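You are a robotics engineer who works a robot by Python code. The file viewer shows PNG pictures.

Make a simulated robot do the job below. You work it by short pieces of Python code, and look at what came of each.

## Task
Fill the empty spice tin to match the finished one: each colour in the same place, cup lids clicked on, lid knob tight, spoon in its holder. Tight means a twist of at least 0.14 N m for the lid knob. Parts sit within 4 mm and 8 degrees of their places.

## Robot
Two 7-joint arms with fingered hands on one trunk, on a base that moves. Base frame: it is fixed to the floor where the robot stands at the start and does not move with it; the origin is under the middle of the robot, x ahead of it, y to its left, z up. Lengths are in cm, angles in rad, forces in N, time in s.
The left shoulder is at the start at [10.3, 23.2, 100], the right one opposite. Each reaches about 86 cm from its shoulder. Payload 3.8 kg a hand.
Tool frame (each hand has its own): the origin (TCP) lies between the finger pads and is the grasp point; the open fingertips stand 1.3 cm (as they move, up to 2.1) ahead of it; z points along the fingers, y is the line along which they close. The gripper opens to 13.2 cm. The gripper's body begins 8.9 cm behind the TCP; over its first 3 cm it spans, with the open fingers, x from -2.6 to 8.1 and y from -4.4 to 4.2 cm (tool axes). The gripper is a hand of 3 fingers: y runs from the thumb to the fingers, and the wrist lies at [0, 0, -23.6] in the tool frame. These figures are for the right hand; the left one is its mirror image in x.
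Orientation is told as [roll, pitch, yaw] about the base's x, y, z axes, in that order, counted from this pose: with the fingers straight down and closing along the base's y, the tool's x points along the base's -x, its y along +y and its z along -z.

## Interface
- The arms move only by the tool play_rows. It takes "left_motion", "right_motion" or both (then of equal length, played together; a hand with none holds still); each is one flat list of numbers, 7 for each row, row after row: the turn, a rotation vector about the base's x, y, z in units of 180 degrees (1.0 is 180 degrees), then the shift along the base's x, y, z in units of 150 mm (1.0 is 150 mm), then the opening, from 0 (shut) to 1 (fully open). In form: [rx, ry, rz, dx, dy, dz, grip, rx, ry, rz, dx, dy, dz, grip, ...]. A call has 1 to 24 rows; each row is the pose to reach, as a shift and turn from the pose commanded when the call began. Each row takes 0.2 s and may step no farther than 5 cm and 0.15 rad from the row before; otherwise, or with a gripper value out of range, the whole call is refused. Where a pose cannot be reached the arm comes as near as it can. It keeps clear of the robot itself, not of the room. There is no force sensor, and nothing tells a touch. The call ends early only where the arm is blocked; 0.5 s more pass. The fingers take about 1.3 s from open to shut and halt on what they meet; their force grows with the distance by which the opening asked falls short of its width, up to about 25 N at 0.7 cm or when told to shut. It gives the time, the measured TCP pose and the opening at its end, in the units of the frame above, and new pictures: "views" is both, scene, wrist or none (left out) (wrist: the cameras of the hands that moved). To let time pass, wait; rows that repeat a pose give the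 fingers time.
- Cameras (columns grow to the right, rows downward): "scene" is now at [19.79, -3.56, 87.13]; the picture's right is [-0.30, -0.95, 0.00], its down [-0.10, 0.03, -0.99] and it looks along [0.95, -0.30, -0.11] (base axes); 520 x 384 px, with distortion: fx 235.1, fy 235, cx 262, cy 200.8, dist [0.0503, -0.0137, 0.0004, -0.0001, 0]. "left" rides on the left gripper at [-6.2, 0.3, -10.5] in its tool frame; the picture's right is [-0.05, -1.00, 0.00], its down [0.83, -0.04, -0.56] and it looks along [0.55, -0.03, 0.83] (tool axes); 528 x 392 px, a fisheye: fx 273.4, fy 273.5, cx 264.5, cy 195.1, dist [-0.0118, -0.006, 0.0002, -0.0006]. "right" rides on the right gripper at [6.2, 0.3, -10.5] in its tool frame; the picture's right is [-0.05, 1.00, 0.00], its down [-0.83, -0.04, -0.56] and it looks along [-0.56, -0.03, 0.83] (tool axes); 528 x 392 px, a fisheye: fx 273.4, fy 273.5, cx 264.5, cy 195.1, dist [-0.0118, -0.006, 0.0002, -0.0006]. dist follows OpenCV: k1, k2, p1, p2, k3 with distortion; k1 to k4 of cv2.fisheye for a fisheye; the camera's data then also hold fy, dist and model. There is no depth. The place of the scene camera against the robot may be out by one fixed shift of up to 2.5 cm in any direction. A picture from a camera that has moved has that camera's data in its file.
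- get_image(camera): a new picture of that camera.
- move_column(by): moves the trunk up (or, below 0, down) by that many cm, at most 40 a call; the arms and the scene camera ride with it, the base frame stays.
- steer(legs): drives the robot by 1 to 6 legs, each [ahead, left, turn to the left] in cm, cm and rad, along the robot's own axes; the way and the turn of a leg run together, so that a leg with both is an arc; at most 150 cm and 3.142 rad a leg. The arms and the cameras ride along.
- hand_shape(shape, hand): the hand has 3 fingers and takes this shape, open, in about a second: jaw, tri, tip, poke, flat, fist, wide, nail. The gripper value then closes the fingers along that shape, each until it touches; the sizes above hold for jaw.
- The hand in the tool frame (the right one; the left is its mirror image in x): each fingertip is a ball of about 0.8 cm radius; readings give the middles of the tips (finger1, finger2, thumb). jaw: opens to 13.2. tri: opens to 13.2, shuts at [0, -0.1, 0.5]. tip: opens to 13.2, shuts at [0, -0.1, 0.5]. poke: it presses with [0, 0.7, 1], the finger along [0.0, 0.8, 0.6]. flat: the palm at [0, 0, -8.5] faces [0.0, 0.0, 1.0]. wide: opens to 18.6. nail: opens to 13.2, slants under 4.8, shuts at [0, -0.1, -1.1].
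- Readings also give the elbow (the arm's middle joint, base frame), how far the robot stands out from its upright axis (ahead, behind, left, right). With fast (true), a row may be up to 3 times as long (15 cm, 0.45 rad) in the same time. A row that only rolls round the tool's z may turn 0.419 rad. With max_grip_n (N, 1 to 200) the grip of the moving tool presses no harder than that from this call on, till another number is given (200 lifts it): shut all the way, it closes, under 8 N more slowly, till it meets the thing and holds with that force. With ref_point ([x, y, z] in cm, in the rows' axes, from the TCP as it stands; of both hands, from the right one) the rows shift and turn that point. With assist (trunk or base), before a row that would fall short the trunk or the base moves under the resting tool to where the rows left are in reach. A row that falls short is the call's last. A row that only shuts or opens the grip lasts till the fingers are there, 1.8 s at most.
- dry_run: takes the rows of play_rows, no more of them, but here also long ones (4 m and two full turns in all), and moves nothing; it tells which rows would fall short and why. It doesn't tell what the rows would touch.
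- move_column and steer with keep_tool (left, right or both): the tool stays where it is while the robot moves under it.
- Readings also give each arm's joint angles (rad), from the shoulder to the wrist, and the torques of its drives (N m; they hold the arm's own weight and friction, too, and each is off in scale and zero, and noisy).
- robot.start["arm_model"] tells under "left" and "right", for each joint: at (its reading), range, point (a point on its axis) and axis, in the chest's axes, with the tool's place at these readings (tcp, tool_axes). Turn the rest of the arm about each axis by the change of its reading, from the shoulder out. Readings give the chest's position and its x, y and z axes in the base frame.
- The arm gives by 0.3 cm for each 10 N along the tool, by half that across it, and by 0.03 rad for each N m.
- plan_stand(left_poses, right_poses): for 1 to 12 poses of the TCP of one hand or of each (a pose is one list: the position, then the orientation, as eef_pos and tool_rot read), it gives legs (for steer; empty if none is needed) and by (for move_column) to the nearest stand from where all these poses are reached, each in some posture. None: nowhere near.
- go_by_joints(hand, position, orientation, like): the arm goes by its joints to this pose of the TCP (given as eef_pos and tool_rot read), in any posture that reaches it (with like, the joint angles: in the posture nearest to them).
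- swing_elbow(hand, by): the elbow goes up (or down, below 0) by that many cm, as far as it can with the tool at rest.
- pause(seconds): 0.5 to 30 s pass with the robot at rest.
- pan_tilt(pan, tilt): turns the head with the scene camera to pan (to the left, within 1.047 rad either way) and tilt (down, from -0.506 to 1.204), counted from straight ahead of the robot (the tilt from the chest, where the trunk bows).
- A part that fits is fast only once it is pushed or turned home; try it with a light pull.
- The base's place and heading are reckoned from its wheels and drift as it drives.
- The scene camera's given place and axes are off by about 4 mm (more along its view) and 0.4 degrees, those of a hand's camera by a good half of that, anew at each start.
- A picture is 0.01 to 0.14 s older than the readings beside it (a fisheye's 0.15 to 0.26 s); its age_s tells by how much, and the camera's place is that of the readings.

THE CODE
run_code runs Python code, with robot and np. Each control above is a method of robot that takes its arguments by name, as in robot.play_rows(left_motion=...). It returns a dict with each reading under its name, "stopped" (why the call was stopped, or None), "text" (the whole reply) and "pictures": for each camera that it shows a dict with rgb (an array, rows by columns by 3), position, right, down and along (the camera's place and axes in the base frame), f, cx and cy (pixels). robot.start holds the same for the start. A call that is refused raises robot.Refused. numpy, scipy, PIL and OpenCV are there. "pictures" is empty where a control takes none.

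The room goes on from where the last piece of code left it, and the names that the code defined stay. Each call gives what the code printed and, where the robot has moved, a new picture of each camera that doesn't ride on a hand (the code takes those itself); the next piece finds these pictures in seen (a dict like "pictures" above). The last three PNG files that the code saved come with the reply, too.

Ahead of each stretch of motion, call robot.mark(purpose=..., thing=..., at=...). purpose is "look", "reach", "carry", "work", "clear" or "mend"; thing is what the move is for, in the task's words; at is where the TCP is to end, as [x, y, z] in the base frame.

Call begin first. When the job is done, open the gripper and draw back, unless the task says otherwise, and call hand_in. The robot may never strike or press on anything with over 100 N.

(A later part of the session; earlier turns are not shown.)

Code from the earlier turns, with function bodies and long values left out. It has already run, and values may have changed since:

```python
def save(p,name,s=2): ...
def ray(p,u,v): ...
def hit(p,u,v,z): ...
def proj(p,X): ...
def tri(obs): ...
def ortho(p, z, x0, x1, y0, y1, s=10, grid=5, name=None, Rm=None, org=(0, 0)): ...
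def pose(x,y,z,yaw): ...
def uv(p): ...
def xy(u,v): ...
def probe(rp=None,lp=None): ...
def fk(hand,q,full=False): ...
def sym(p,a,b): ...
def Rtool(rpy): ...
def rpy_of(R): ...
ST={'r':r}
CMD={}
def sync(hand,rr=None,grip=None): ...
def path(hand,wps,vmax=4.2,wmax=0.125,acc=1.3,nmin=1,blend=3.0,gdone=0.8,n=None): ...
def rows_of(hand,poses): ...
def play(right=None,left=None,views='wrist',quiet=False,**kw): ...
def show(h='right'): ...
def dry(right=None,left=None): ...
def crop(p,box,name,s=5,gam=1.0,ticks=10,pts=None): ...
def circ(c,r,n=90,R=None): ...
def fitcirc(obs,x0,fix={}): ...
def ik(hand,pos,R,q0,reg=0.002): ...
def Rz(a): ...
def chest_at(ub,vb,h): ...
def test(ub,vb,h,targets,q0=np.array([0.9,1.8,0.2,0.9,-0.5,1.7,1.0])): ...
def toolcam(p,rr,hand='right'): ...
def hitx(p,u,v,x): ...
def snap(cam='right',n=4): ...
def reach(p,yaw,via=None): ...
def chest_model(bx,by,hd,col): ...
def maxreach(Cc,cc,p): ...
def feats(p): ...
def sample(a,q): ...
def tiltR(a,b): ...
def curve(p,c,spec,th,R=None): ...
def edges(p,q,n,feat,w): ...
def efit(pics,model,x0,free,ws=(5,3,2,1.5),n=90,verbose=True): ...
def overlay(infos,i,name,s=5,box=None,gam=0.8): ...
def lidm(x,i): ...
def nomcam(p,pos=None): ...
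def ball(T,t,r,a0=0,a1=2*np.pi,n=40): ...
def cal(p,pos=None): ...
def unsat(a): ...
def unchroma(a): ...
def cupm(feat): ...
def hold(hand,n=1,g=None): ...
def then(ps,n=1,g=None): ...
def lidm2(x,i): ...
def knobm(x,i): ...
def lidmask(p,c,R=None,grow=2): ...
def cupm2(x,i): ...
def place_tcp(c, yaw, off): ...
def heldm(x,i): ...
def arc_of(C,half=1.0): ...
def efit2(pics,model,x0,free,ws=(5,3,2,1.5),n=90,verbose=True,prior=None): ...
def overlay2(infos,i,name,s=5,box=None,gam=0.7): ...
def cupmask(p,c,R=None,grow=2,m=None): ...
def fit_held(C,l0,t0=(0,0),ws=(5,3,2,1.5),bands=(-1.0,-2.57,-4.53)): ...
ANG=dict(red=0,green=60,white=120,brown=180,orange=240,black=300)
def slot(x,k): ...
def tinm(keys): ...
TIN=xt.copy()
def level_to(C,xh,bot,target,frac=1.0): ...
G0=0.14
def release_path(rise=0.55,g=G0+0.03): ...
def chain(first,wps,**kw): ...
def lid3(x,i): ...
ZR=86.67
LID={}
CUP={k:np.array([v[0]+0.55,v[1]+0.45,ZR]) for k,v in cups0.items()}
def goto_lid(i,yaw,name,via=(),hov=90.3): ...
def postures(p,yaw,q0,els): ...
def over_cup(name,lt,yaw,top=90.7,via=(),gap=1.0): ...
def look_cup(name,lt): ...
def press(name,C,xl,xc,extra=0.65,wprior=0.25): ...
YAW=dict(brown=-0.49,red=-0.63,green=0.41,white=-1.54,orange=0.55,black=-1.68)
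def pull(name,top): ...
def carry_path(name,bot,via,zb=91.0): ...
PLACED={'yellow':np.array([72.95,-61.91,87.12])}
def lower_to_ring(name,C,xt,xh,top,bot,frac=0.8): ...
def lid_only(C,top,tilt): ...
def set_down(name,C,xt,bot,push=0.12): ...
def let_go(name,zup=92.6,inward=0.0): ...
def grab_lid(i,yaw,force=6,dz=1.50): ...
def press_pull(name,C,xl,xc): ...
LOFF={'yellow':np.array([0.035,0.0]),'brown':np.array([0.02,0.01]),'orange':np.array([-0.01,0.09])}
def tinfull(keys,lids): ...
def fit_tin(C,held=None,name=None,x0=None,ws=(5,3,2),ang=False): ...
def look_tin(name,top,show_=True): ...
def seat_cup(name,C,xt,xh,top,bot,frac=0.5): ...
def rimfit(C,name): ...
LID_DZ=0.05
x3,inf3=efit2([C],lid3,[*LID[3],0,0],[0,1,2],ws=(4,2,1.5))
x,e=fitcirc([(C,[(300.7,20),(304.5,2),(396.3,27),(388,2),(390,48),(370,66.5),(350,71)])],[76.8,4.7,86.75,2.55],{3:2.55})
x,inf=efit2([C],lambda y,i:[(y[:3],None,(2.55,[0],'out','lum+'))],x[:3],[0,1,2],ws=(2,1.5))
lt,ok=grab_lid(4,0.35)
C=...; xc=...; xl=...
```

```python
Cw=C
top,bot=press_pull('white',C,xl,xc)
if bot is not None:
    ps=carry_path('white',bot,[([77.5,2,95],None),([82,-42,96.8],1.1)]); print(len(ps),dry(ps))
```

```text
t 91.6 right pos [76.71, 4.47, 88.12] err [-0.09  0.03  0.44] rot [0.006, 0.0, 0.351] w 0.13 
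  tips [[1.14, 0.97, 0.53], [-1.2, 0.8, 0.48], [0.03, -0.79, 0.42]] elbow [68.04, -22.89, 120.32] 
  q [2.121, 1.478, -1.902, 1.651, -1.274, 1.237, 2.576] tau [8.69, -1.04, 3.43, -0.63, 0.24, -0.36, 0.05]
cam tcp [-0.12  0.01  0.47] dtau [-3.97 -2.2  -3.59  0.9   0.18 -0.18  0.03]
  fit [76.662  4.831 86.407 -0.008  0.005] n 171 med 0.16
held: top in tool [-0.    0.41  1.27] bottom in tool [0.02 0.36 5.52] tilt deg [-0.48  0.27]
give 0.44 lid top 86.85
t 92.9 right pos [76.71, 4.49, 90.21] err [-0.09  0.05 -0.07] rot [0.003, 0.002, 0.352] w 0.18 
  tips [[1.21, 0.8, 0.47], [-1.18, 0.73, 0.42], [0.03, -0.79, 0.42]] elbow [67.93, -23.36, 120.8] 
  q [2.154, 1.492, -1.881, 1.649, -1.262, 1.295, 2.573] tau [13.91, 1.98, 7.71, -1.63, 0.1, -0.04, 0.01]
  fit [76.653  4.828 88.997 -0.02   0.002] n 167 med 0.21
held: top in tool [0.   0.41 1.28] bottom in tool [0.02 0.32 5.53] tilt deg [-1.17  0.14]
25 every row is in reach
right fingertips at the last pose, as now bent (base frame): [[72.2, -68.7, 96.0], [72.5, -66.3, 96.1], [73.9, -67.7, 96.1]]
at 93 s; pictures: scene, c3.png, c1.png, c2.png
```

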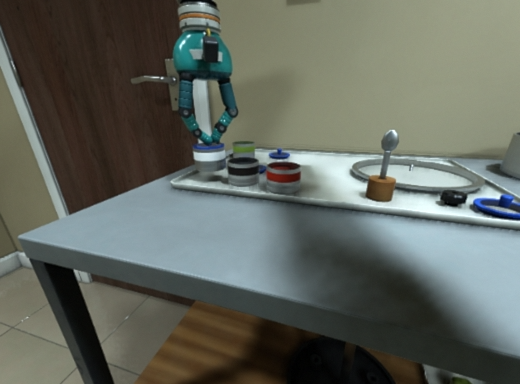

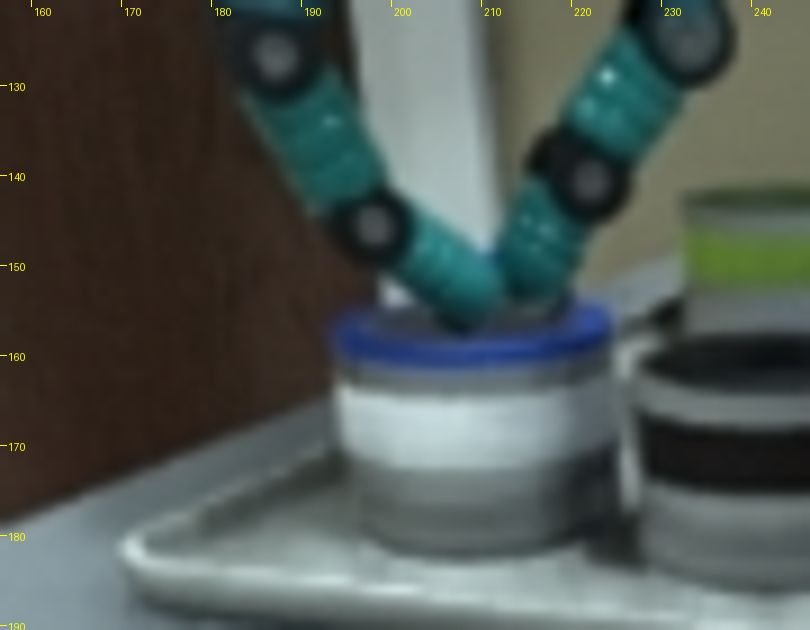

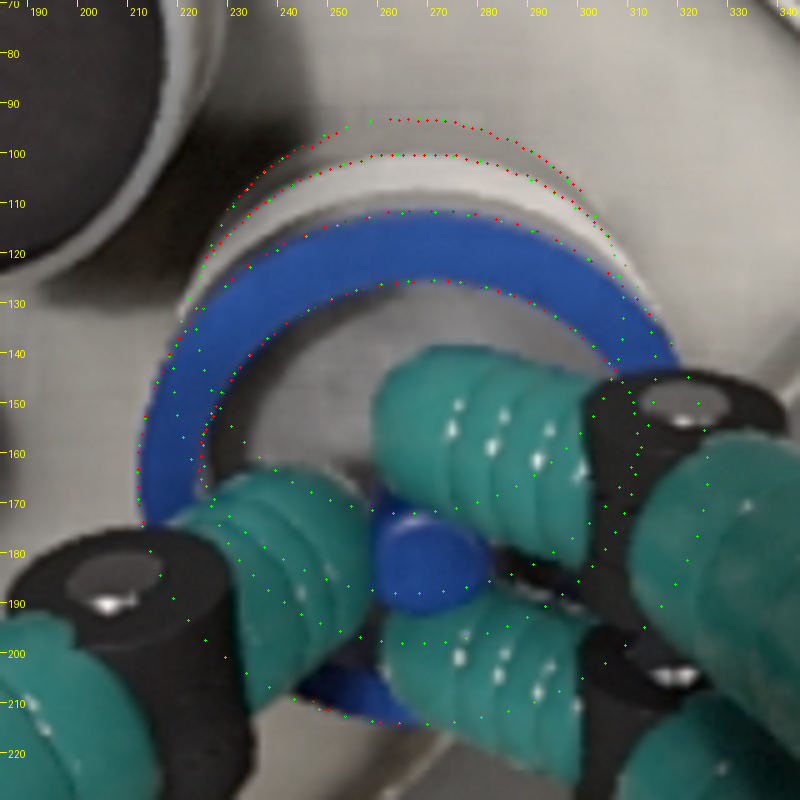

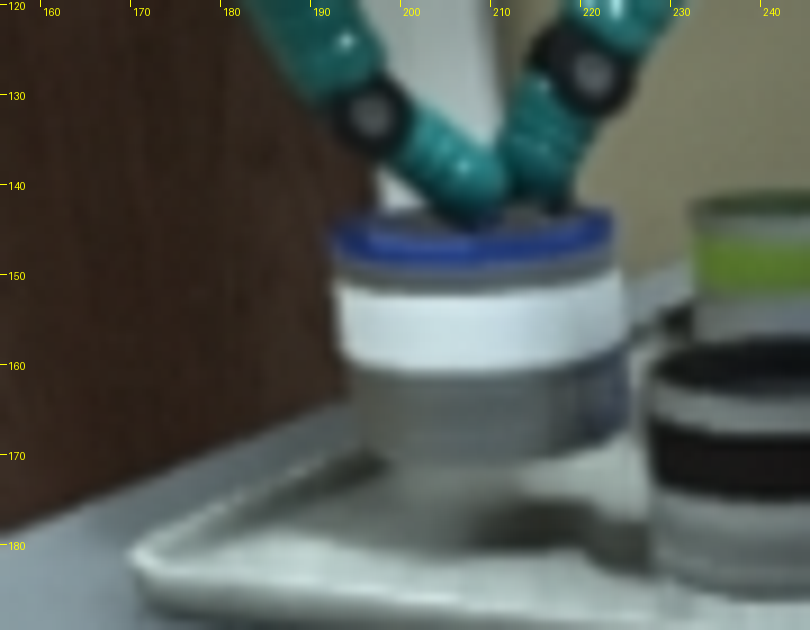

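```python
p0=CMD['right']['p']
ps=carry_path('white',bot,[([p0[0],p0[1],96.3],None),([82,-42,96.8],1.1)]); print(len(ps),dry(ps[1::2]+[ps[-1]]) )
ps=path('right',[([p0[0],p0[1],96.3],None,0),([82,-42,96.8],[0,0,1.1],0),(ps[-1][0],ps[-1][1],0)],vmax=4.2,acc=1.0,blend=5); t=dry(ps); print(len(ps),t)
if t.startswith('every') and len(ps)<=24:
    play(ps); C,xt,xh,top,bot=look_tin('white',top)
```

```text
25 every row is in reach
right fingertips at the last pose, as now bent (base frame): [[72.0, -69.3, 95.9], [72.2, -67.0, 96.0], [73.7, -68.3, 96.0]]
23 every row is in reach
right fingertips at the last pose, as now bent (base frame): [[72.0, -69.3, 95.9], [72.2, -67.0, 96.0], [73.7, -68.3, 96.0]]
t 97.9 right pos [72.9, -68.16, 96.4] err [-0.08  0.1  -0.13] rot [-0.002, 0.004, 1.459] w 0.17 
  tips [[1.21, 0.8, 0.47], [-1.18, 0.73, 0.42], [0.06, -0.8, 0.34]] elbow [50.83, -48.57, 117.35] 
  q [2.039, 2.477, -1.957, 0.604, -1.306, 1.627, -0.517] tau [-7.8, -5.06, 4.1, -1.56, -0.09, -0.07, -0.01]
cam tcp [-0.26 -0.11 -0.04]
  fit [ 72.552 -68.305  95.563  -0.001  -0.03 ] n 146 med 0.22
held: top in tool [0.09 0.42 0.97] bottom in tool [0.07 0.29 5.22] tilt deg [-0.08 -1.7 ]
  fit [ 73.016 -61.882  89.765   9.805   2.578  83.8     3.012] n 179 med 0.21
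tin shift [ 0.11 -0.03  0.07]
seat - cup bottom [ 0.08  0.03 -7.52]
at 98 s; pictures: scene, c1.png
```

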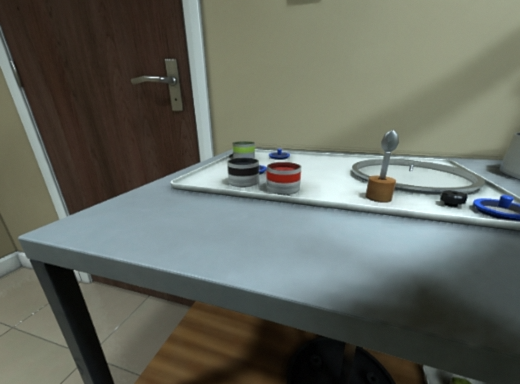

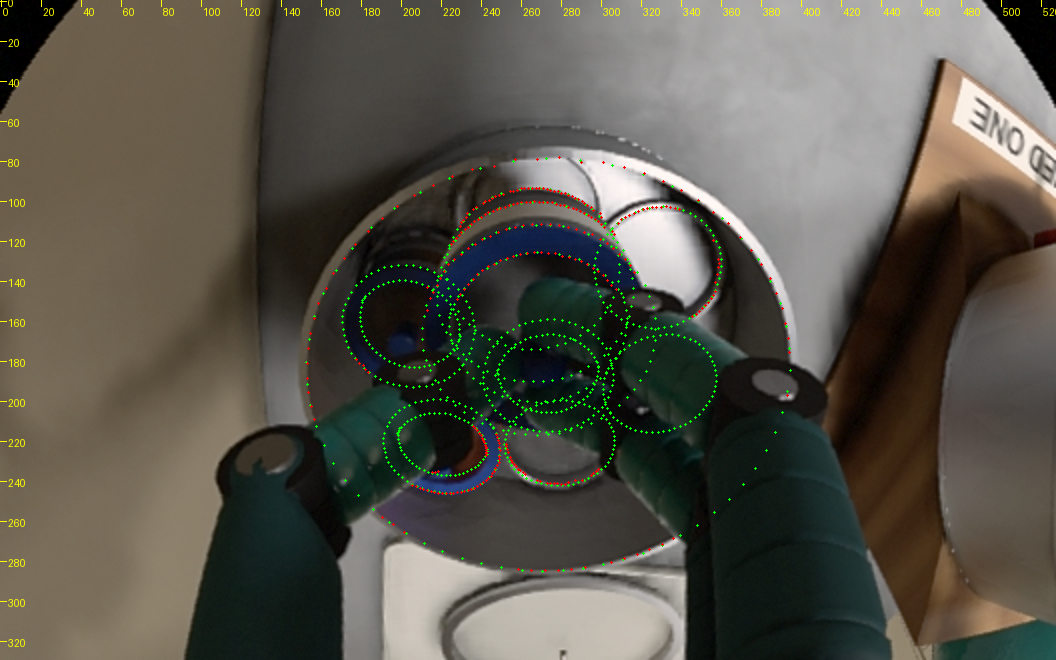

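```python
def held_prior(C,top,bot):
    ax=C['Rt']@(top-bot); ax/=np.linalg.norm(ax); tl=np.array([-ax[1],ax[0]])
    t2=lid_only(C,top,tl); print('lid in tool now',t2,'was',top)
    return np.r_[C['tcp']+C['Rt']@t2,tl],t2,bot+(t2-top)
xh,top,bot=held_prior(C,np.array([0,0.41,1.28]),np.array([0.02,0.32,5.53]))
print('seat - bottom',slot(xt,'white')-(C['tcp']+C['Rt']@bot),np.degrees(xh[3:]))
if seat_cup('white',C,xt,xh,top,bot,0.3): let_go('white')
```

```text
lid in tool now [-0.    0.41  1.28] was [0.   0.41 1.28]
seat - bottom [ 0.11 -0.02 -7.2 ] [-0.62 -1.1 ]
every row is in reach
t 99.7 right pos [73.12, -68.26, 89.73] err [-0.    0.03 -0.25] rot [0.009, 0.002, 1.458] w 0.17 
  tips [[1.21, 0.8, 0.47], [-1.18, 0.73, 0.42], [0.06, -0.8, 0.34]] elbow [50.71, -48.85, 114.47] 
  q [2.203, 2.51, -2.14, 0.641, -1.328, 1.517, -0.494] tau [-7.95, -9.53, 4.2, -1.02, -0.05, -0.15, 0.06]
cam tcp [-0.32  0.14 -0.21]
lid in tool [-0.02  0.41  1.28] was [-0.    0.41  1.28]
  fit [ 73.048 -61.875  89.824   9.805   2.578  83.8     3.012] n 288 med 0.29
correction [ 0.05 -0.01] bottom z 84.45
every row is in reach
t 101.1 right pos [73.15, -68.3, 88.35] err [-0.02  0.    0.12] rot [0.009, 0.004, 1.458] w 0.18 
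  tips [[1.21, 0.8, 0.47], [-1.18, 0.73, 0.42], [0.06, -0.8, 0.34]] elbow [50.31, -49.11, 113.87] 
  q [2.244, 2.512, -2.183, 0.634, -1.335, 1.492, -0.496] tau [-6.41, -9.21, 2.4, -1.13, -0.13, 0.16, 0.0]
every row is in reach
t 103.1 right pos [73.13, -68.42, 92.55] err [-0.04 -0.12 -0.05] rot [0.001, 0.005, 1.457] w 2.3 
  tips [[1.17, 1.85, 0.54], [-1.26, 1.96, 0.59], [0.04, -2.08, 0.4]] elbow [50.45, -48.81, 115.72] 
  q [2.124, 2.494, -2.077, 0.634, -1.297, 1.552, -0.501] tau [-6.77, -7.63, 3.47, -1.51, -0.01, -0.08, 0.03]
cam tcp [-0.18 -0.06 -0.15]
  fit [ 73.033 -61.851  89.867   9.805   2.578  83.8     3.012] n 491 med 0.35
tin shift [ 0.12 -0.    0.17]
   yellow off seat [0.08 0.19] below rim 2.79 n 99
   orange off seat [0.07 0.24] below rim 2.72 n 137
   white off seat [-0.01  0.02] below rim 2.70 n 123
at 103 s; pictures: scene, c3.png, c1.png
```

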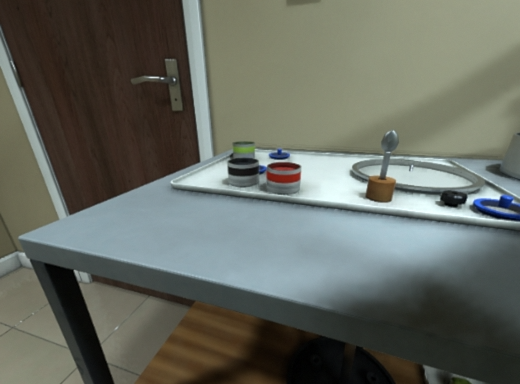

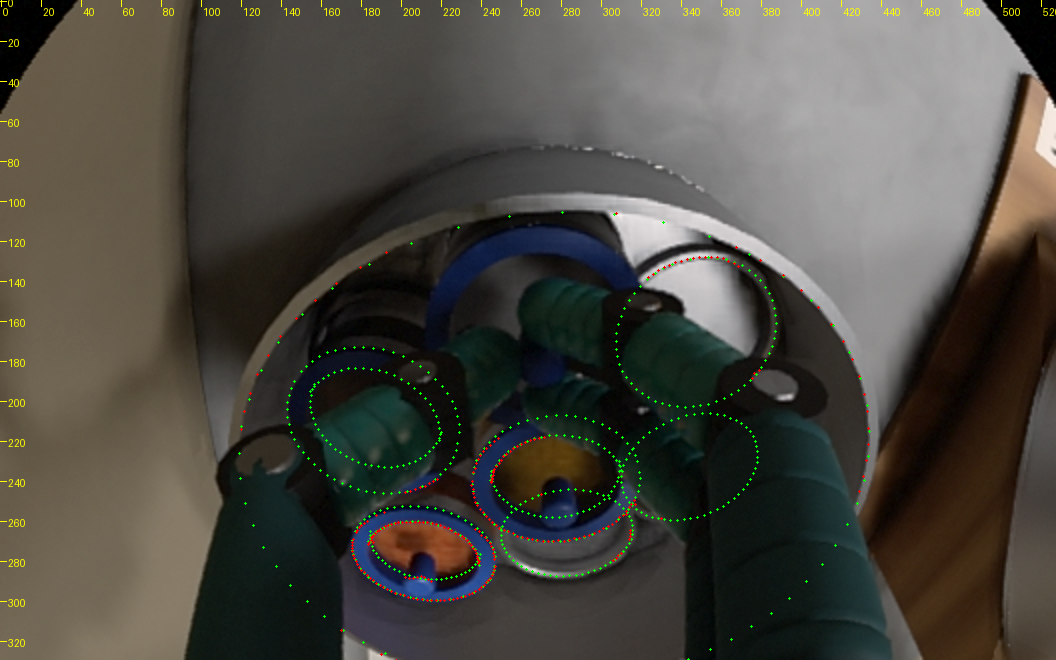

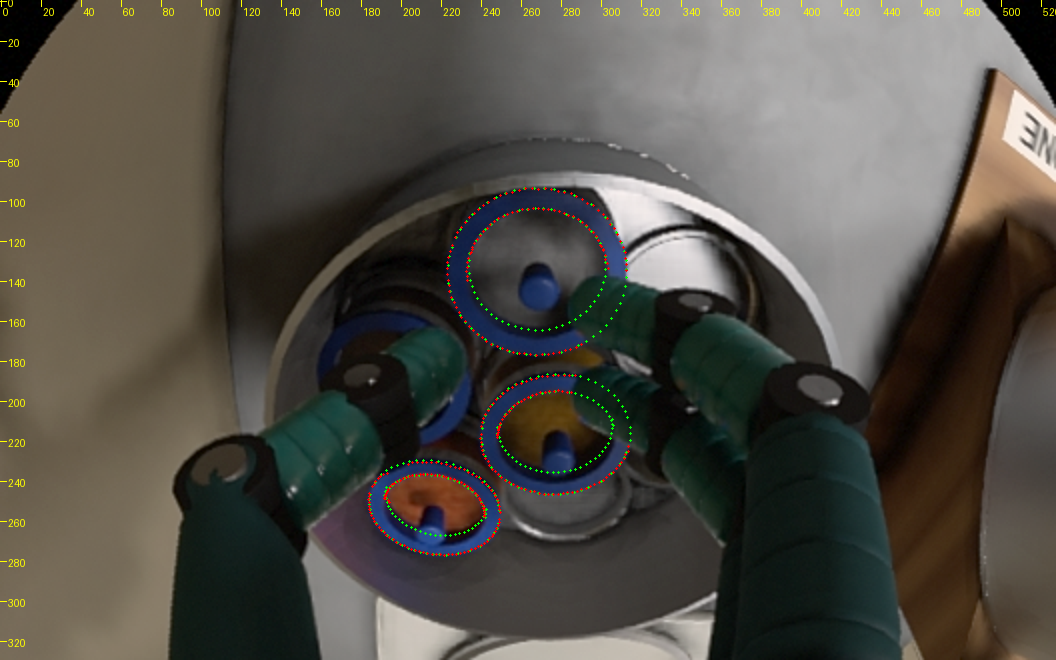

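```python
LOFF['white']=np.array([0,0.0])
C=goto_lid(3,0.2,'black',via=[[79,-50,94],[82,-35,94]])
m=lambda y,i:[(y[:3],None,(2.55,[0],'out','lum+'))]
x,inf=efit2([C],m,[74.1,-1.35,ZR+0.05],[0,1],ws=(7,4,2)); x,inf=efit2([C],m,x,[0,1,2],ws=(2,1.5)); overlay2([inf],0,'c2.png',6)
```

```text
21 every row is in reach
t 107.7 right pos [81.26, -3.4, 90.27] err [-0.09  0.08 -0.03] rot [0.002, 0.006, 0.197] w 1.93 
  tips [[1.17, 1.79, 0.55], [-1.25, 1.78, 0.52], [0.02, -1.77, 0.36]] elbow [67.45, -29.71, 117.94] 
  q [1.777, 1.672, -1.47, 1.614, -1.34, 1.407, 2.543] tau [10.38, 7.09, 7.37, -0.99, 0.07, -0.17, 0.01]
cam tcp [-0.04  0.18 -0.15]
  fit [81.4   -3.227 83.417  0.     0.   ] n 136 med 0.12
lid [81.4  -3.23 83.42] was [81.3  -3.23 83.43]
  fit [74.38  -1.351 86.72 ] n 66 med 0.27
  fit [74.364 -1.374 86.834] n 66 med 0.08
at 108 s; pictures: scene, c1.png, c2.png
```

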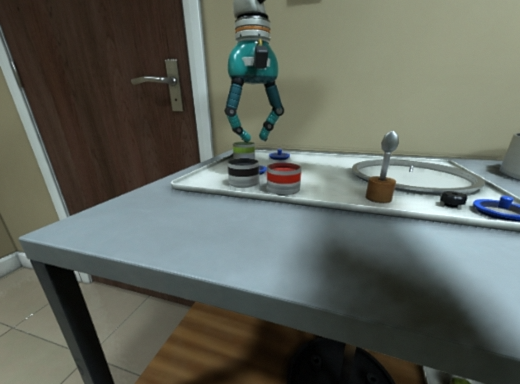

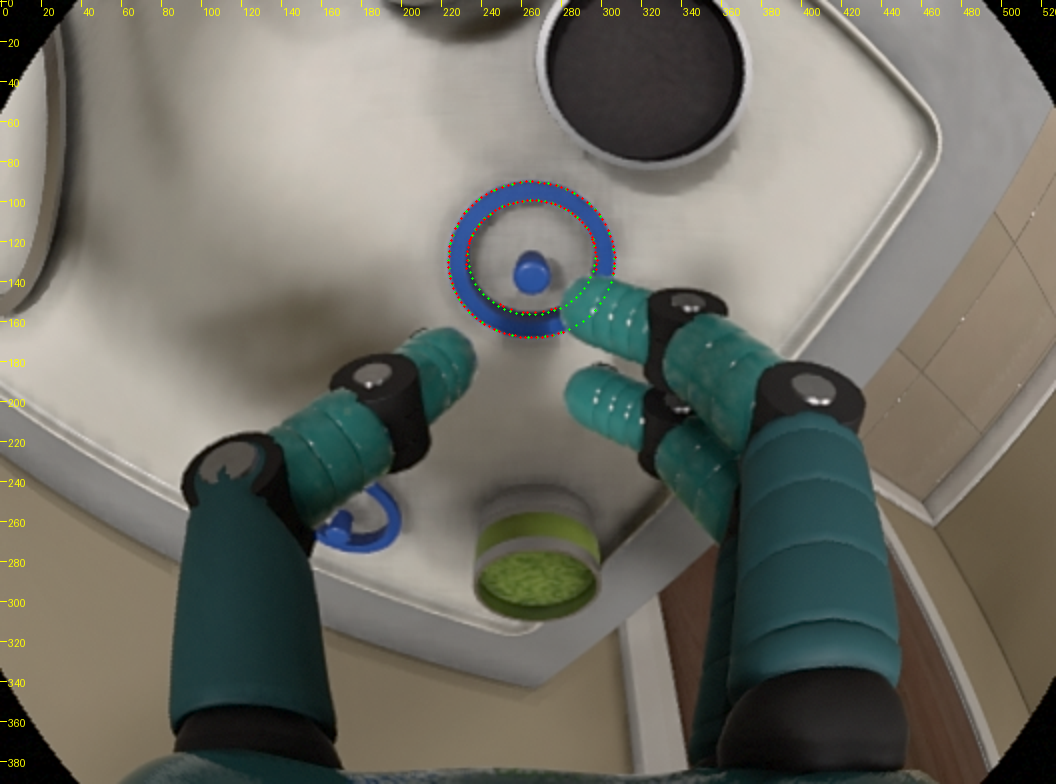

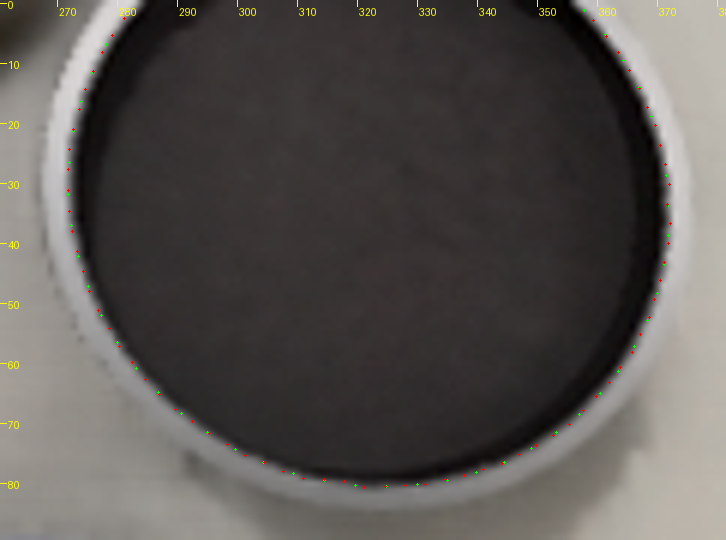

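```python
CUP['black']=np.r_[x[:2],ZR]
xg,infg=efit([C],cupm(unsat),[*CUP['green'][:2],ZR+0.08,2.55],[0,1],ws=(6,4,2,1.5)); print(CUP['green']); CUP['green']=np.r_[xg[:2],ZR]
lt,ok=grab_lid(3,0.2)
if ok: C,xl,xc=over_cup('black',lt,0.3)
```

```text
fit [94.25 -1.12 86.75  2.55] n 89 med 0.16
[94.08 -1.41 86.67]
t 110.4 right pos [81.36, -3.42, 84.72] err [-0.09  0.05 -0.18] rot [0.002, 0.006, 0.199] w 0.0 
  tips [[1.19, 1.01, 0.68], [-1.27, 0.78, 0.51], [0.03, -0.92, 0.41]] elbow [67.76, -28.73, 116.34] 
  q [1.676, 1.634, -1.497, 1.607, -1.372, 1.278, 2.545] tau [10.7, 8.04, 7.21, -1.03, 0.03, -0.12, 0.06]
cam tcp [-0.12  0.22 -0.08]
  fit [81.355 -3.271 83.485  0.     0.   ] n 79 med 0.15
lid in tool [0.04 0.22 1.42]
ok True
8 every row is in reach
t 112.4 right pos [74.49, -1.54, 89.77] err [ 0.02  0.03 -0.02] rot [0.002, 0.006, 0.296] w 0.0 
  tips [[1.19, 1.01, 0.68], [-1.27, 0.78, 0.51], [-0.05, -0.88, 0.45]] elbow [66.66, -30.1, 118.94] 
  q [1.855, 1.703, -1.518, 1.878, -1.365, 1.374, 2.683] tau [9.97, 5.3, 7.31, -0.92, 0.05, -0.15, 0.01]
cam tcp [-0.1  -0.01 -0.08]
  fit [74.3   -1.212 88.404 -0.004  0.011] n 81 med 0.15
lid in tool [0.05 0.39 1.39] tilt [-0.21  0.65] level fit [74.31 -1.21 88.38]
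  fit [74.478 -1.386 86.67 ] n 81 med 0.41
cup [74.48 -1.39 86.67] was [74.36 -1.37 86.67] cup-lid [ 0.18 -0.17] gap 1.7342460116739602
at 112 s; pictures: scene, c3.png, c1.png, c2.png
```

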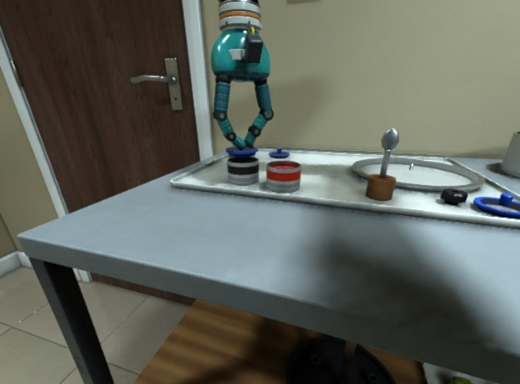

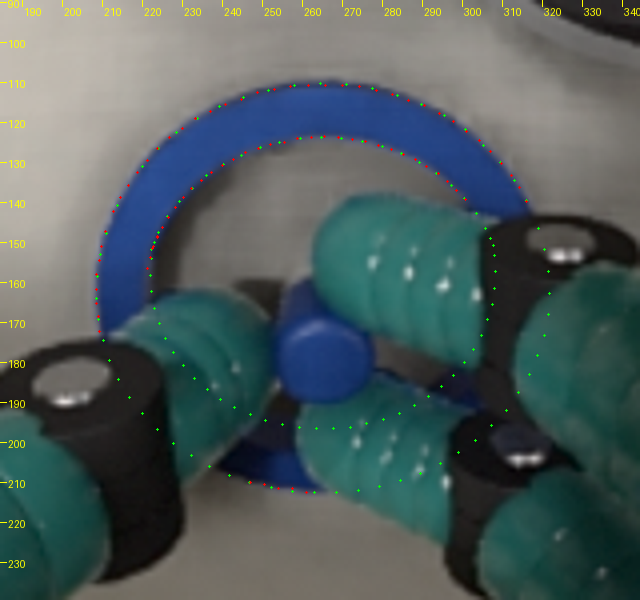

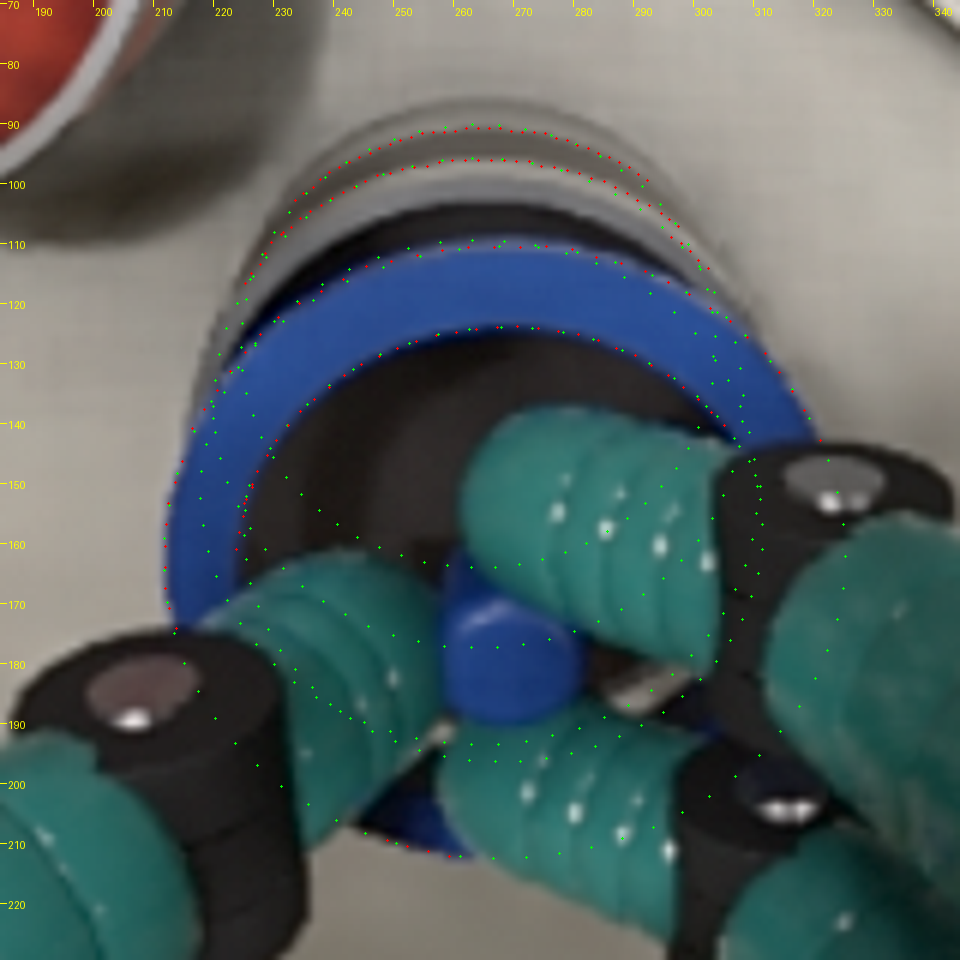

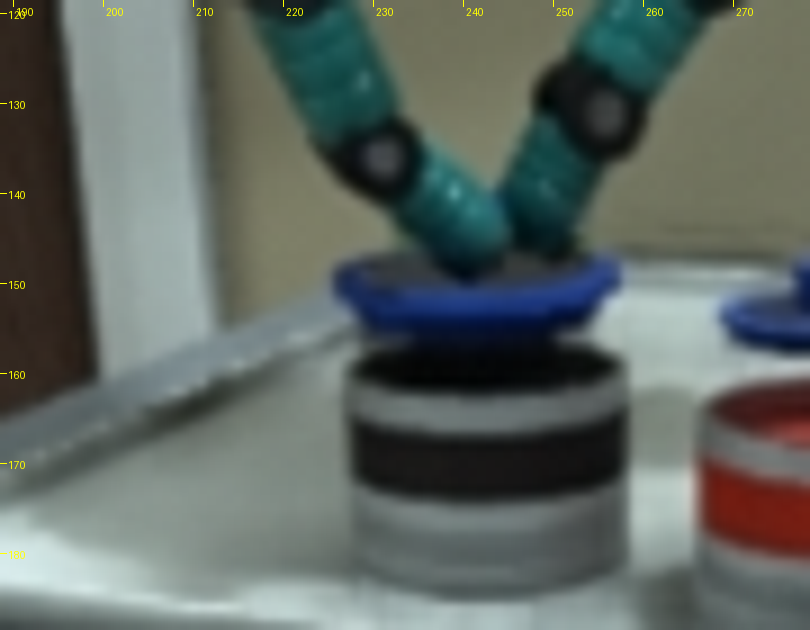

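```python
Cm=dict(C); Cm['mask']=lidmask(C,xl[:3],tiltR(*xl[3:5]))
m=lambda y,i:[(y[:3],None,sp) for sp in [(2.55,[0],'out','lum+',arc_of(C,1.4)),(2.76,[-2.3],'out','lum+',arc_of(C,1.0)),(2.72,[-4.2],'out','lum+',arc_of(C,1.0))]]
xc,infc=efit2([Cm],m,[74.17,-1.48,ZR],[0,1],ws=(2.5,2,1.5)); overlay2([infc],0,'c3.png',6,(185,70,345,230)); print(xc[:2]-xl[:2])
```

```text
fit [74.151 -1.43  86.67 ] n 118 med 0.26
[-0.15 -0.22]
at 112 s; pictures: c3.png
```

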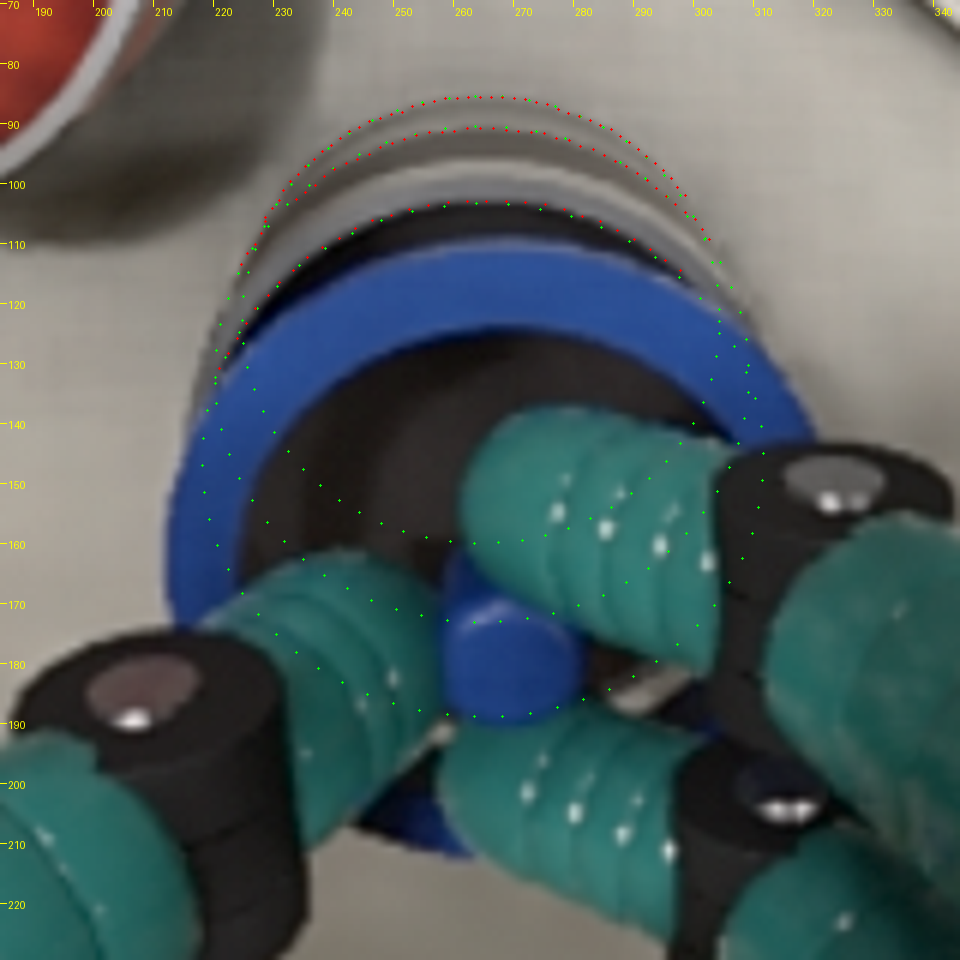

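```python
CUP['black']=np.array([74.2,-1.42,ZR])
top,bot=press_pull('black',C,xl,xc)
def carry2(name,bot,mid,yawmid):
    p0=CMD['right']['p']; s=slot(TIN,name); h=place_tcp([s[0],s[1],91.0],YAW[name],bot)
    ps=path('right',[([p0[0],p0[1],96.0],None,0)]+[(m_,[0,0,y_],0) for m_,y_ in zip(mid,yawmid)]+[(h,[0,0,YAW[name]],0)],vmax=4.2,acc=1.0,blend=5)
    t=dry(ps); print(len(ps),t.split('\n')[0]); return ps if t.startswith('every') and len(ps)<=24 else None
if bot is not None: ps=carry2('black',bot,[[82,-38,96.8]],[1.2])
```

```text
t 114.1 right pos [74.23, -1.65, 88.09] err [-0.11  0.13  0.4 ] rot [0.004, 0.001, 0.295] w 0.01 
  tips [[1.22, 0.9, 0.45], [-1.23, 0.62, 0.53], [-0.05, -0.88, 0.45]] elbow [66.92, -30.06, 117.99] 
  q [1.82, 1.698, -1.527, 1.885, -1.388, 1.328, 2.69] tau [5.16, 3.24, 2.61, 0.55, 0.52, -0.08, -0.02]
cam tcp [-0.06  0.23  0.45] dtau [-4.81 -2.06 -4.7   1.47  0.47  0.07 -0.03]
  fit [74.183 -1.436 86.397 -0.007  0.006] n 166 med 0.16
held: top in tool [0.04 0.37 1.29] bottom in tool [0.06 0.33 5.54] tilt deg [-0.39  0.34]
give 0.40 lid top 86.80
t 115.3 right pos [74.19, -1.79, 90.28] err [-0.15 -0.01 -0.01] rot [0.002, 0.005, 0.296] w 0.01 
  tips [[1.17, 0.88, 0.54], [-1.23, 0.62, 0.53], [-0.05, -0.88, 0.45]] elbow [66.75, -30.06, 118.81] 
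  q [1.848, 1.712, -1.497, 1.885, -1.361, 1.388, 2.684] tau [10.79, 5.53, 7.81, -1.17, 0.07, -0.07, 0.02]
  fit [74.178 -1.413 88.954 -0.021 -0.004] n 167 med 0.18
held: top in tool [0.04 0.39 1.33] bottom in tool [0.02 0.29 5.58] tilt deg [-1.22 -0.2 ]
19 every row is in reach
at 115 s; pictures: scene, c3.png, c1.png, c2.png
```

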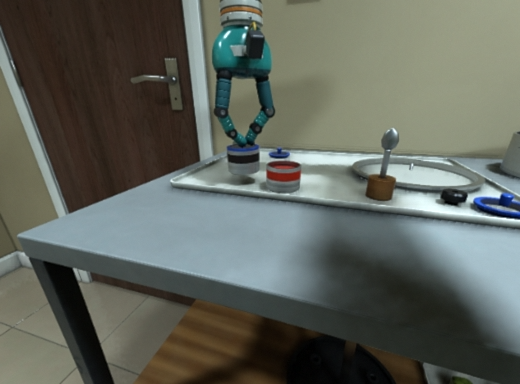

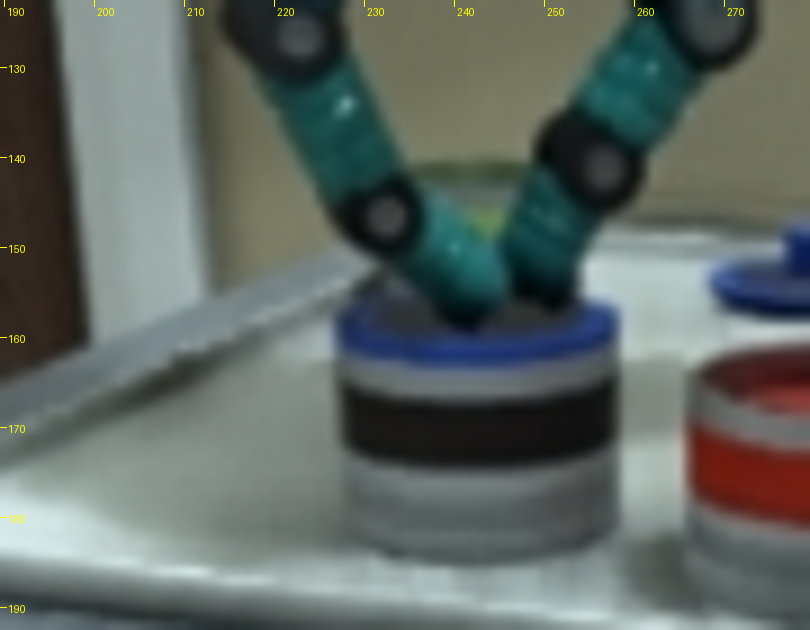

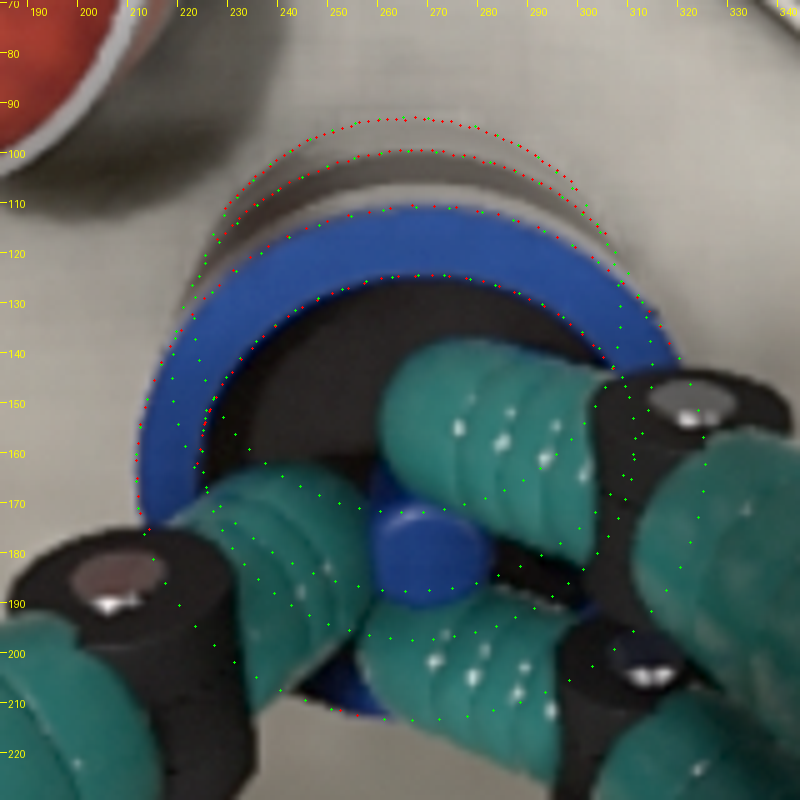

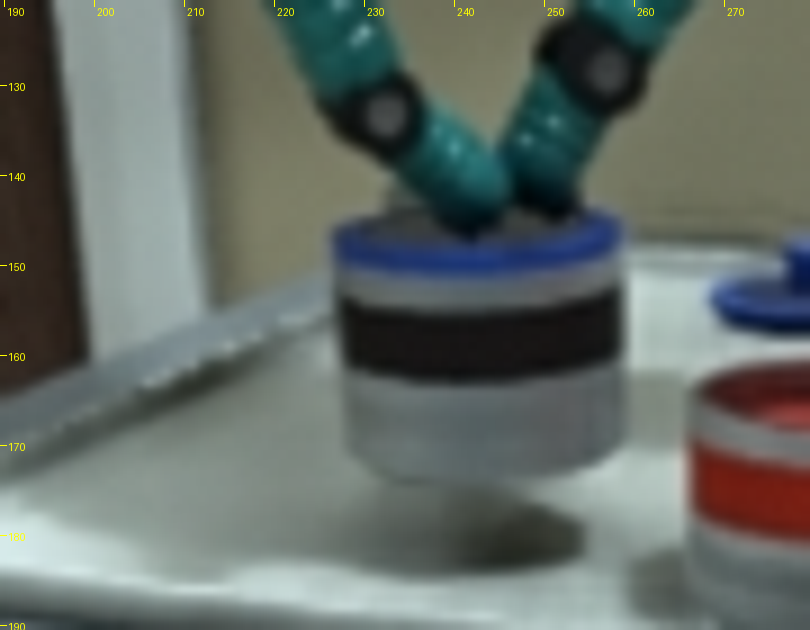

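```python
full=ps+[(ps[-1][0]-[0,0,dz],ps[-1][1],0) for dz in (3,6,8.3)]
print(dry(full).split('\n')[0])
top0,bot0=top.copy(),bot.copy()
if dry(full).startswith('every'):
    play(ps); C,xt,xh,top,bot=look_tin('black',top)
    xh,top,bot=held_prior(C,top0,bot0); print('seat - bottom',slot(xt,'black')-(C['tcp']+C['Rt']@bot),np.degrees(xh[3:]))
```

```text
every row is in reach
t 119.9 right pos [73.4, -55.4, 96.49] err [-0.05  0.02 -0.09] rot [0.003, 0.0, 1.6] w 0.01 
  tips [[1.17, 0.88, 0.54], [-1.23, 0.62, 0.53], [-0.01, -0.73, 0.31]] elbow [48.2, -42.84, 130.31] 
  q [1.121, 2.56, -1.85, 1.388, -0.567, 1.141, -0.424] tau [-3.86, 15.24, 3.24, -3.89, -0.14, -0.04, 0.13]
cam tcp [-0.21  0.04 -0.11]
  fit [ 73.02  -55.469  95.33    0.003  -0.041] n 146 med 0.19
held: top in tool [0.03 0.43 1.25] bottom in tool [0.02 0.25 5.5 ] tilt deg [ 0.19 -2.35]
  fit [ 72.959 -61.93   89.671   9.805   2.578  83.8     3.012] n 552 med 0.22
tin shift [ 0.05 -0.08 -0.03]
seat - cup bottom [ 0.02 -0.08 -7.28]
lid in tool now [0.01 0.44 1.33] was [0.04 0.39 1.33]
seat - bottom [ 0.1  -0.11 -7.2 ] [ 0.18 -1.28]
at 120 s; pictures: scene, c1.png
```

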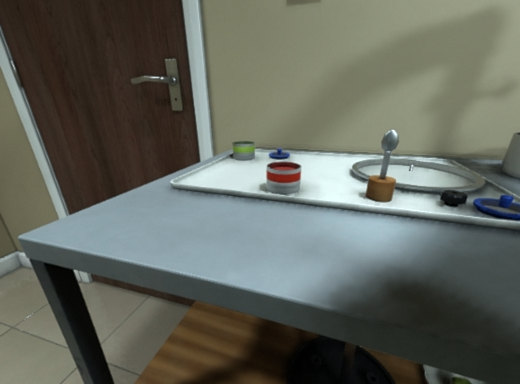

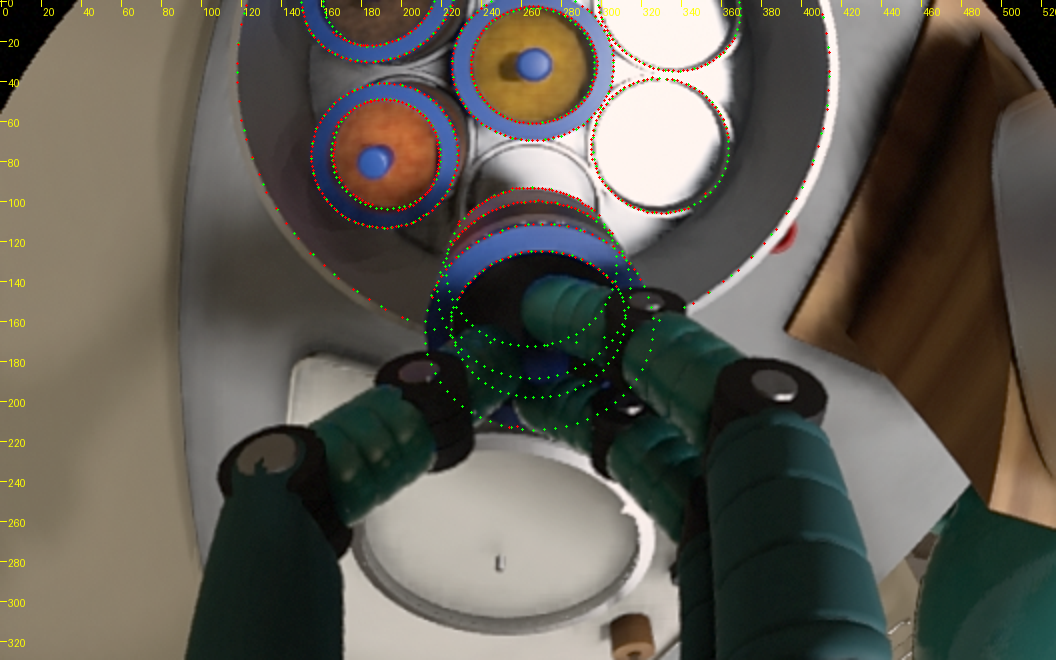

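```python
if seat_cup('black',C,xt,xh,top,bot,0.7): let_go('black')
```

```text
every row is in reach
t 121.5 right pos [73.51, -55.41, 89.93] err [-0.13  0.11 -0.1 ] rot [0.013, 0.007, 1.599] w 0.01 
  tips [[1.17, 0.88, 0.54], [-1.23, 0.62, 0.53], [-0.01, -0.73, 0.31]] elbow [50.47, -43.75, 128.54] 
  q [1.169, 2.463, -1.981, 1.422, -0.555, 0.984, -0.422] tau [-4.44, 15.18, 2.58, -3.46, -0.14, -0.18, 0.06]
cam tcp [-0.18  0.03 -0.2 ]
lid in tool [-0.    0.43  1.33] was [0.01 0.44 1.33]
  fit [ 72.927 -61.906  89.717   9.805   2.578  83.8     3.012] n 427 med 0.17
correction [-0.07  0.05] bottom z 84.45
every row is in reach
t 122.9 right pos [73.64, -55.49, 88.41] err [ 0.06 -0.03  0.13] rot [0.012, 0.009, 1.598] w 0.01 
  tips [[1.19, 0.86, 0.52], [-1.23, 0.62, 0.53], [0.01, -0.82, 0.37]] elbow [51.33, -44.0, 127.76] 
  q [1.183, 2.438, -2.019, 1.428, -0.546, 0.944, -0.428] tau [-4.45, 12.74, 1.59, -3.14, -0.15, 0.15, 0.12]
every row is in reach
t 124.8 right pos [73.52, -55.38, 92.47] err [-0.06  0.08 -0.13] rot [0.005, 0.0, 1.598] w 2.37 
  tips [[1.18, 1.96, 0.46], [-1.17, 1.82, 0.49], [-0.01, -2.09, 0.35]] elbow [49.64, -43.48, 129.18] 
  q [1.138, 2.506, -1.929, 1.415, -0.545, 1.037, -0.435] tau [-4.1, 14.3, 2.5, -3.7, 0.03, -0.03, 0.02]
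cam tcp [-0.07  0.12 -0.02]
  fit [ 73.023 -61.79   89.764   9.805   2.578  83.8     3.012] n 604 med 0.22
tin shift [0.11 0.06 0.06]
   yellow off seat [ 0.03 -0.02] below rim 2.47 n 145
   brown off seat [0.01 0.01] below rim 2.55 n 62
   orange off seat [-0.02  0.09] below rim 2.56 n 142
Traceback (most recent call last):
  File "code69", line 2, in <module>
    if seat_cup('black',C,xt,xh,top,bot,0.7): let_go('black')
                                              ~~~~~~^^^^^^^^^
  File "code52", line 10, in let_go
    xl,infl=efit2([C],lid3,[*(PLACED[k]+np.r_[xt[:2]-TIN[:2],0]),0,0],[0,1,2],ws=(5,3,2,1.5),verbose=False)
            ~~~~~^^^^^^^^^^^^^^^^^^^^^^^^^^^^^^^^^^^^^^^^^^^^^^^^^^^^^^^^^^^^^^^^^^^^^^^^^^^^^^^^^^^^^^^^^^
  File "code35", line 17, in efit2
    s=least_squares(res,x[free],loss='cauchy',f_scale=max(0.3,w/5)); x[free]=s.x
  File "code35", line 16, in res
    return np.concatenate(o)
           ~~~~~~~~~~~~~~^^^
ValueError: need at least one array to concatenate
at 125 s; pictures: scene, c3.png
```

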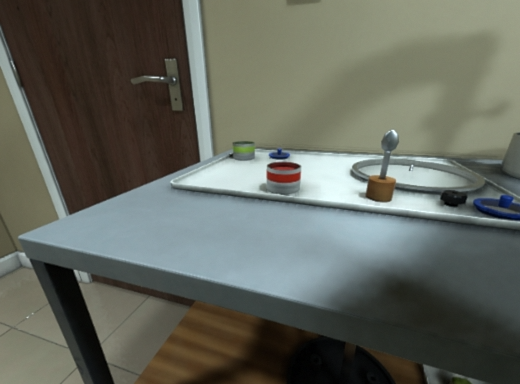

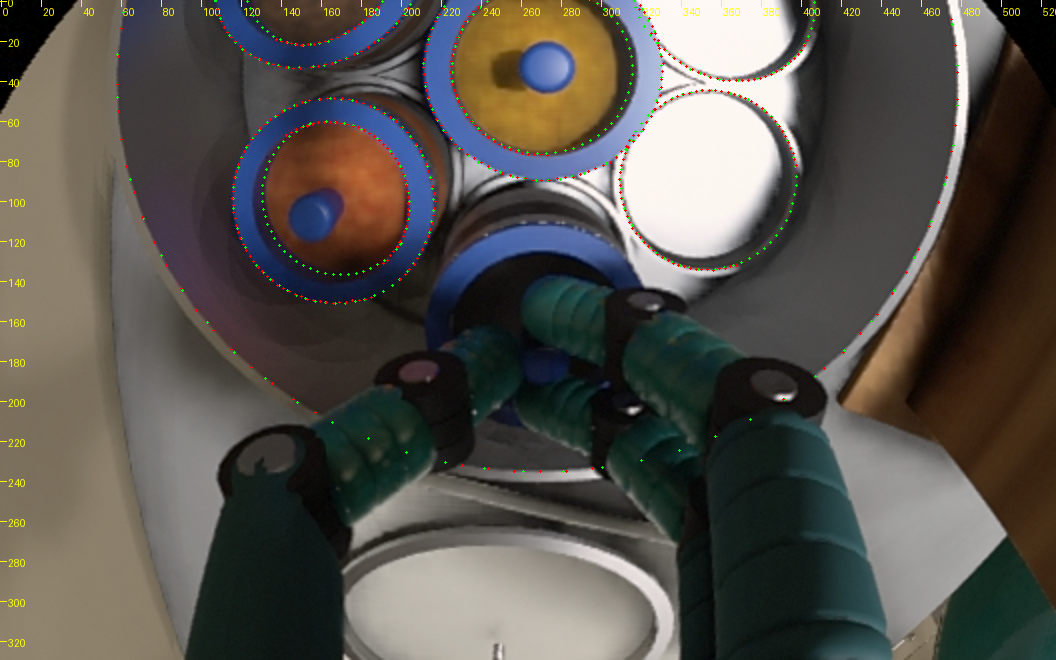

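```python
def check_placed(name):
    C,xt,_,_,_=look_tin(name,None,False); I=[]
    for k in PLACED:
        try: xl,infl=efit2([C],lid3,[*(PLACED[k]+np.r_[xt[:2]-TIN[:2],0]),0,0],[0,1,2],ws=(5,3,2,1.5),verbose=False)
        except ValueError: continue
        if infl['n']>50: print('  ',k,'off seat',xl[:2]-slot(xt,k)[:2],'below rim %.2f'%(xt[2]-xl[2]),'n',infl['n']); I.append(infl)
    overlay2(I,0,'c2.png',2,(0,0,528,330)); return C
def let_go(name,zup=92.6):
    p0=CMD['right']['p']; end=[p0[0],p0[1],zup]; robot.mark(purpose='clear',thing='%s cup'%name,at=[float(v) for v in end])
    ps=chain(release_path(0.4),[(end,None,G0+0.03)],vmax=3,acc=1.6); t=dry(ps); print(t.split('\n')[0])
    if not t.startswith('every'): return
    play(ps); PLACED[name]=np.r_[slot(TIN,name)[:2],87.12]; return check_placed(name)
check_placed('black')
LID[6]=np.array([94.68,-10.35,83.4])
C=goto_lid(6,0.3,'green',via=[[81,-44,94]])
```

```text
cam tcp [-0.07  0.12 -0.02]
  fit [ 73.024 -61.791  89.763   9.805   2.578  83.8     3.012] n 601 med 0.21
tin shift [0.11 0.06 0.06]
   yellow off seat [ 0.03 -0.02] below rim 2.48 n 145
   brown off seat [0.   0.01] below rim 2.53 n 62
   orange off seat [-0.02  0.09] below rim 2.57 n 142
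   black off seat [-0.04  0.03] below rim 2.62 n 124
17 every row is in reach
t 128.7 right pos [94.58, -10.51, 90.13] err [-0.17  0.08 -0.17] rot [0.002, 0.004, 0.301] w 1.88 
  tips [[1.18, 1.74, 0.47], [-1.15, 1.74, 0.63], [-0.02, -1.77, 0.42]] elbow [68.93, -25.56, 109.62] 
  q [1.293, 1.407, -0.599, 0.897, -1.74, 1.728, 1.899] tau [11.63, 17.23, 5.61, 1.0, 0.12, -0.16, 0.12]
cam tcp [-0.13  0.19 -0.07]
  fit [ 94.718 -10.312  83.412   0.      0.   ] n 127 med 0.18
lid [ 94.72 -10.31  83.41] was [ 94.68 -10.35  83.4 ]
at 129 s; pictures: scene, c2.png, c1.png
```

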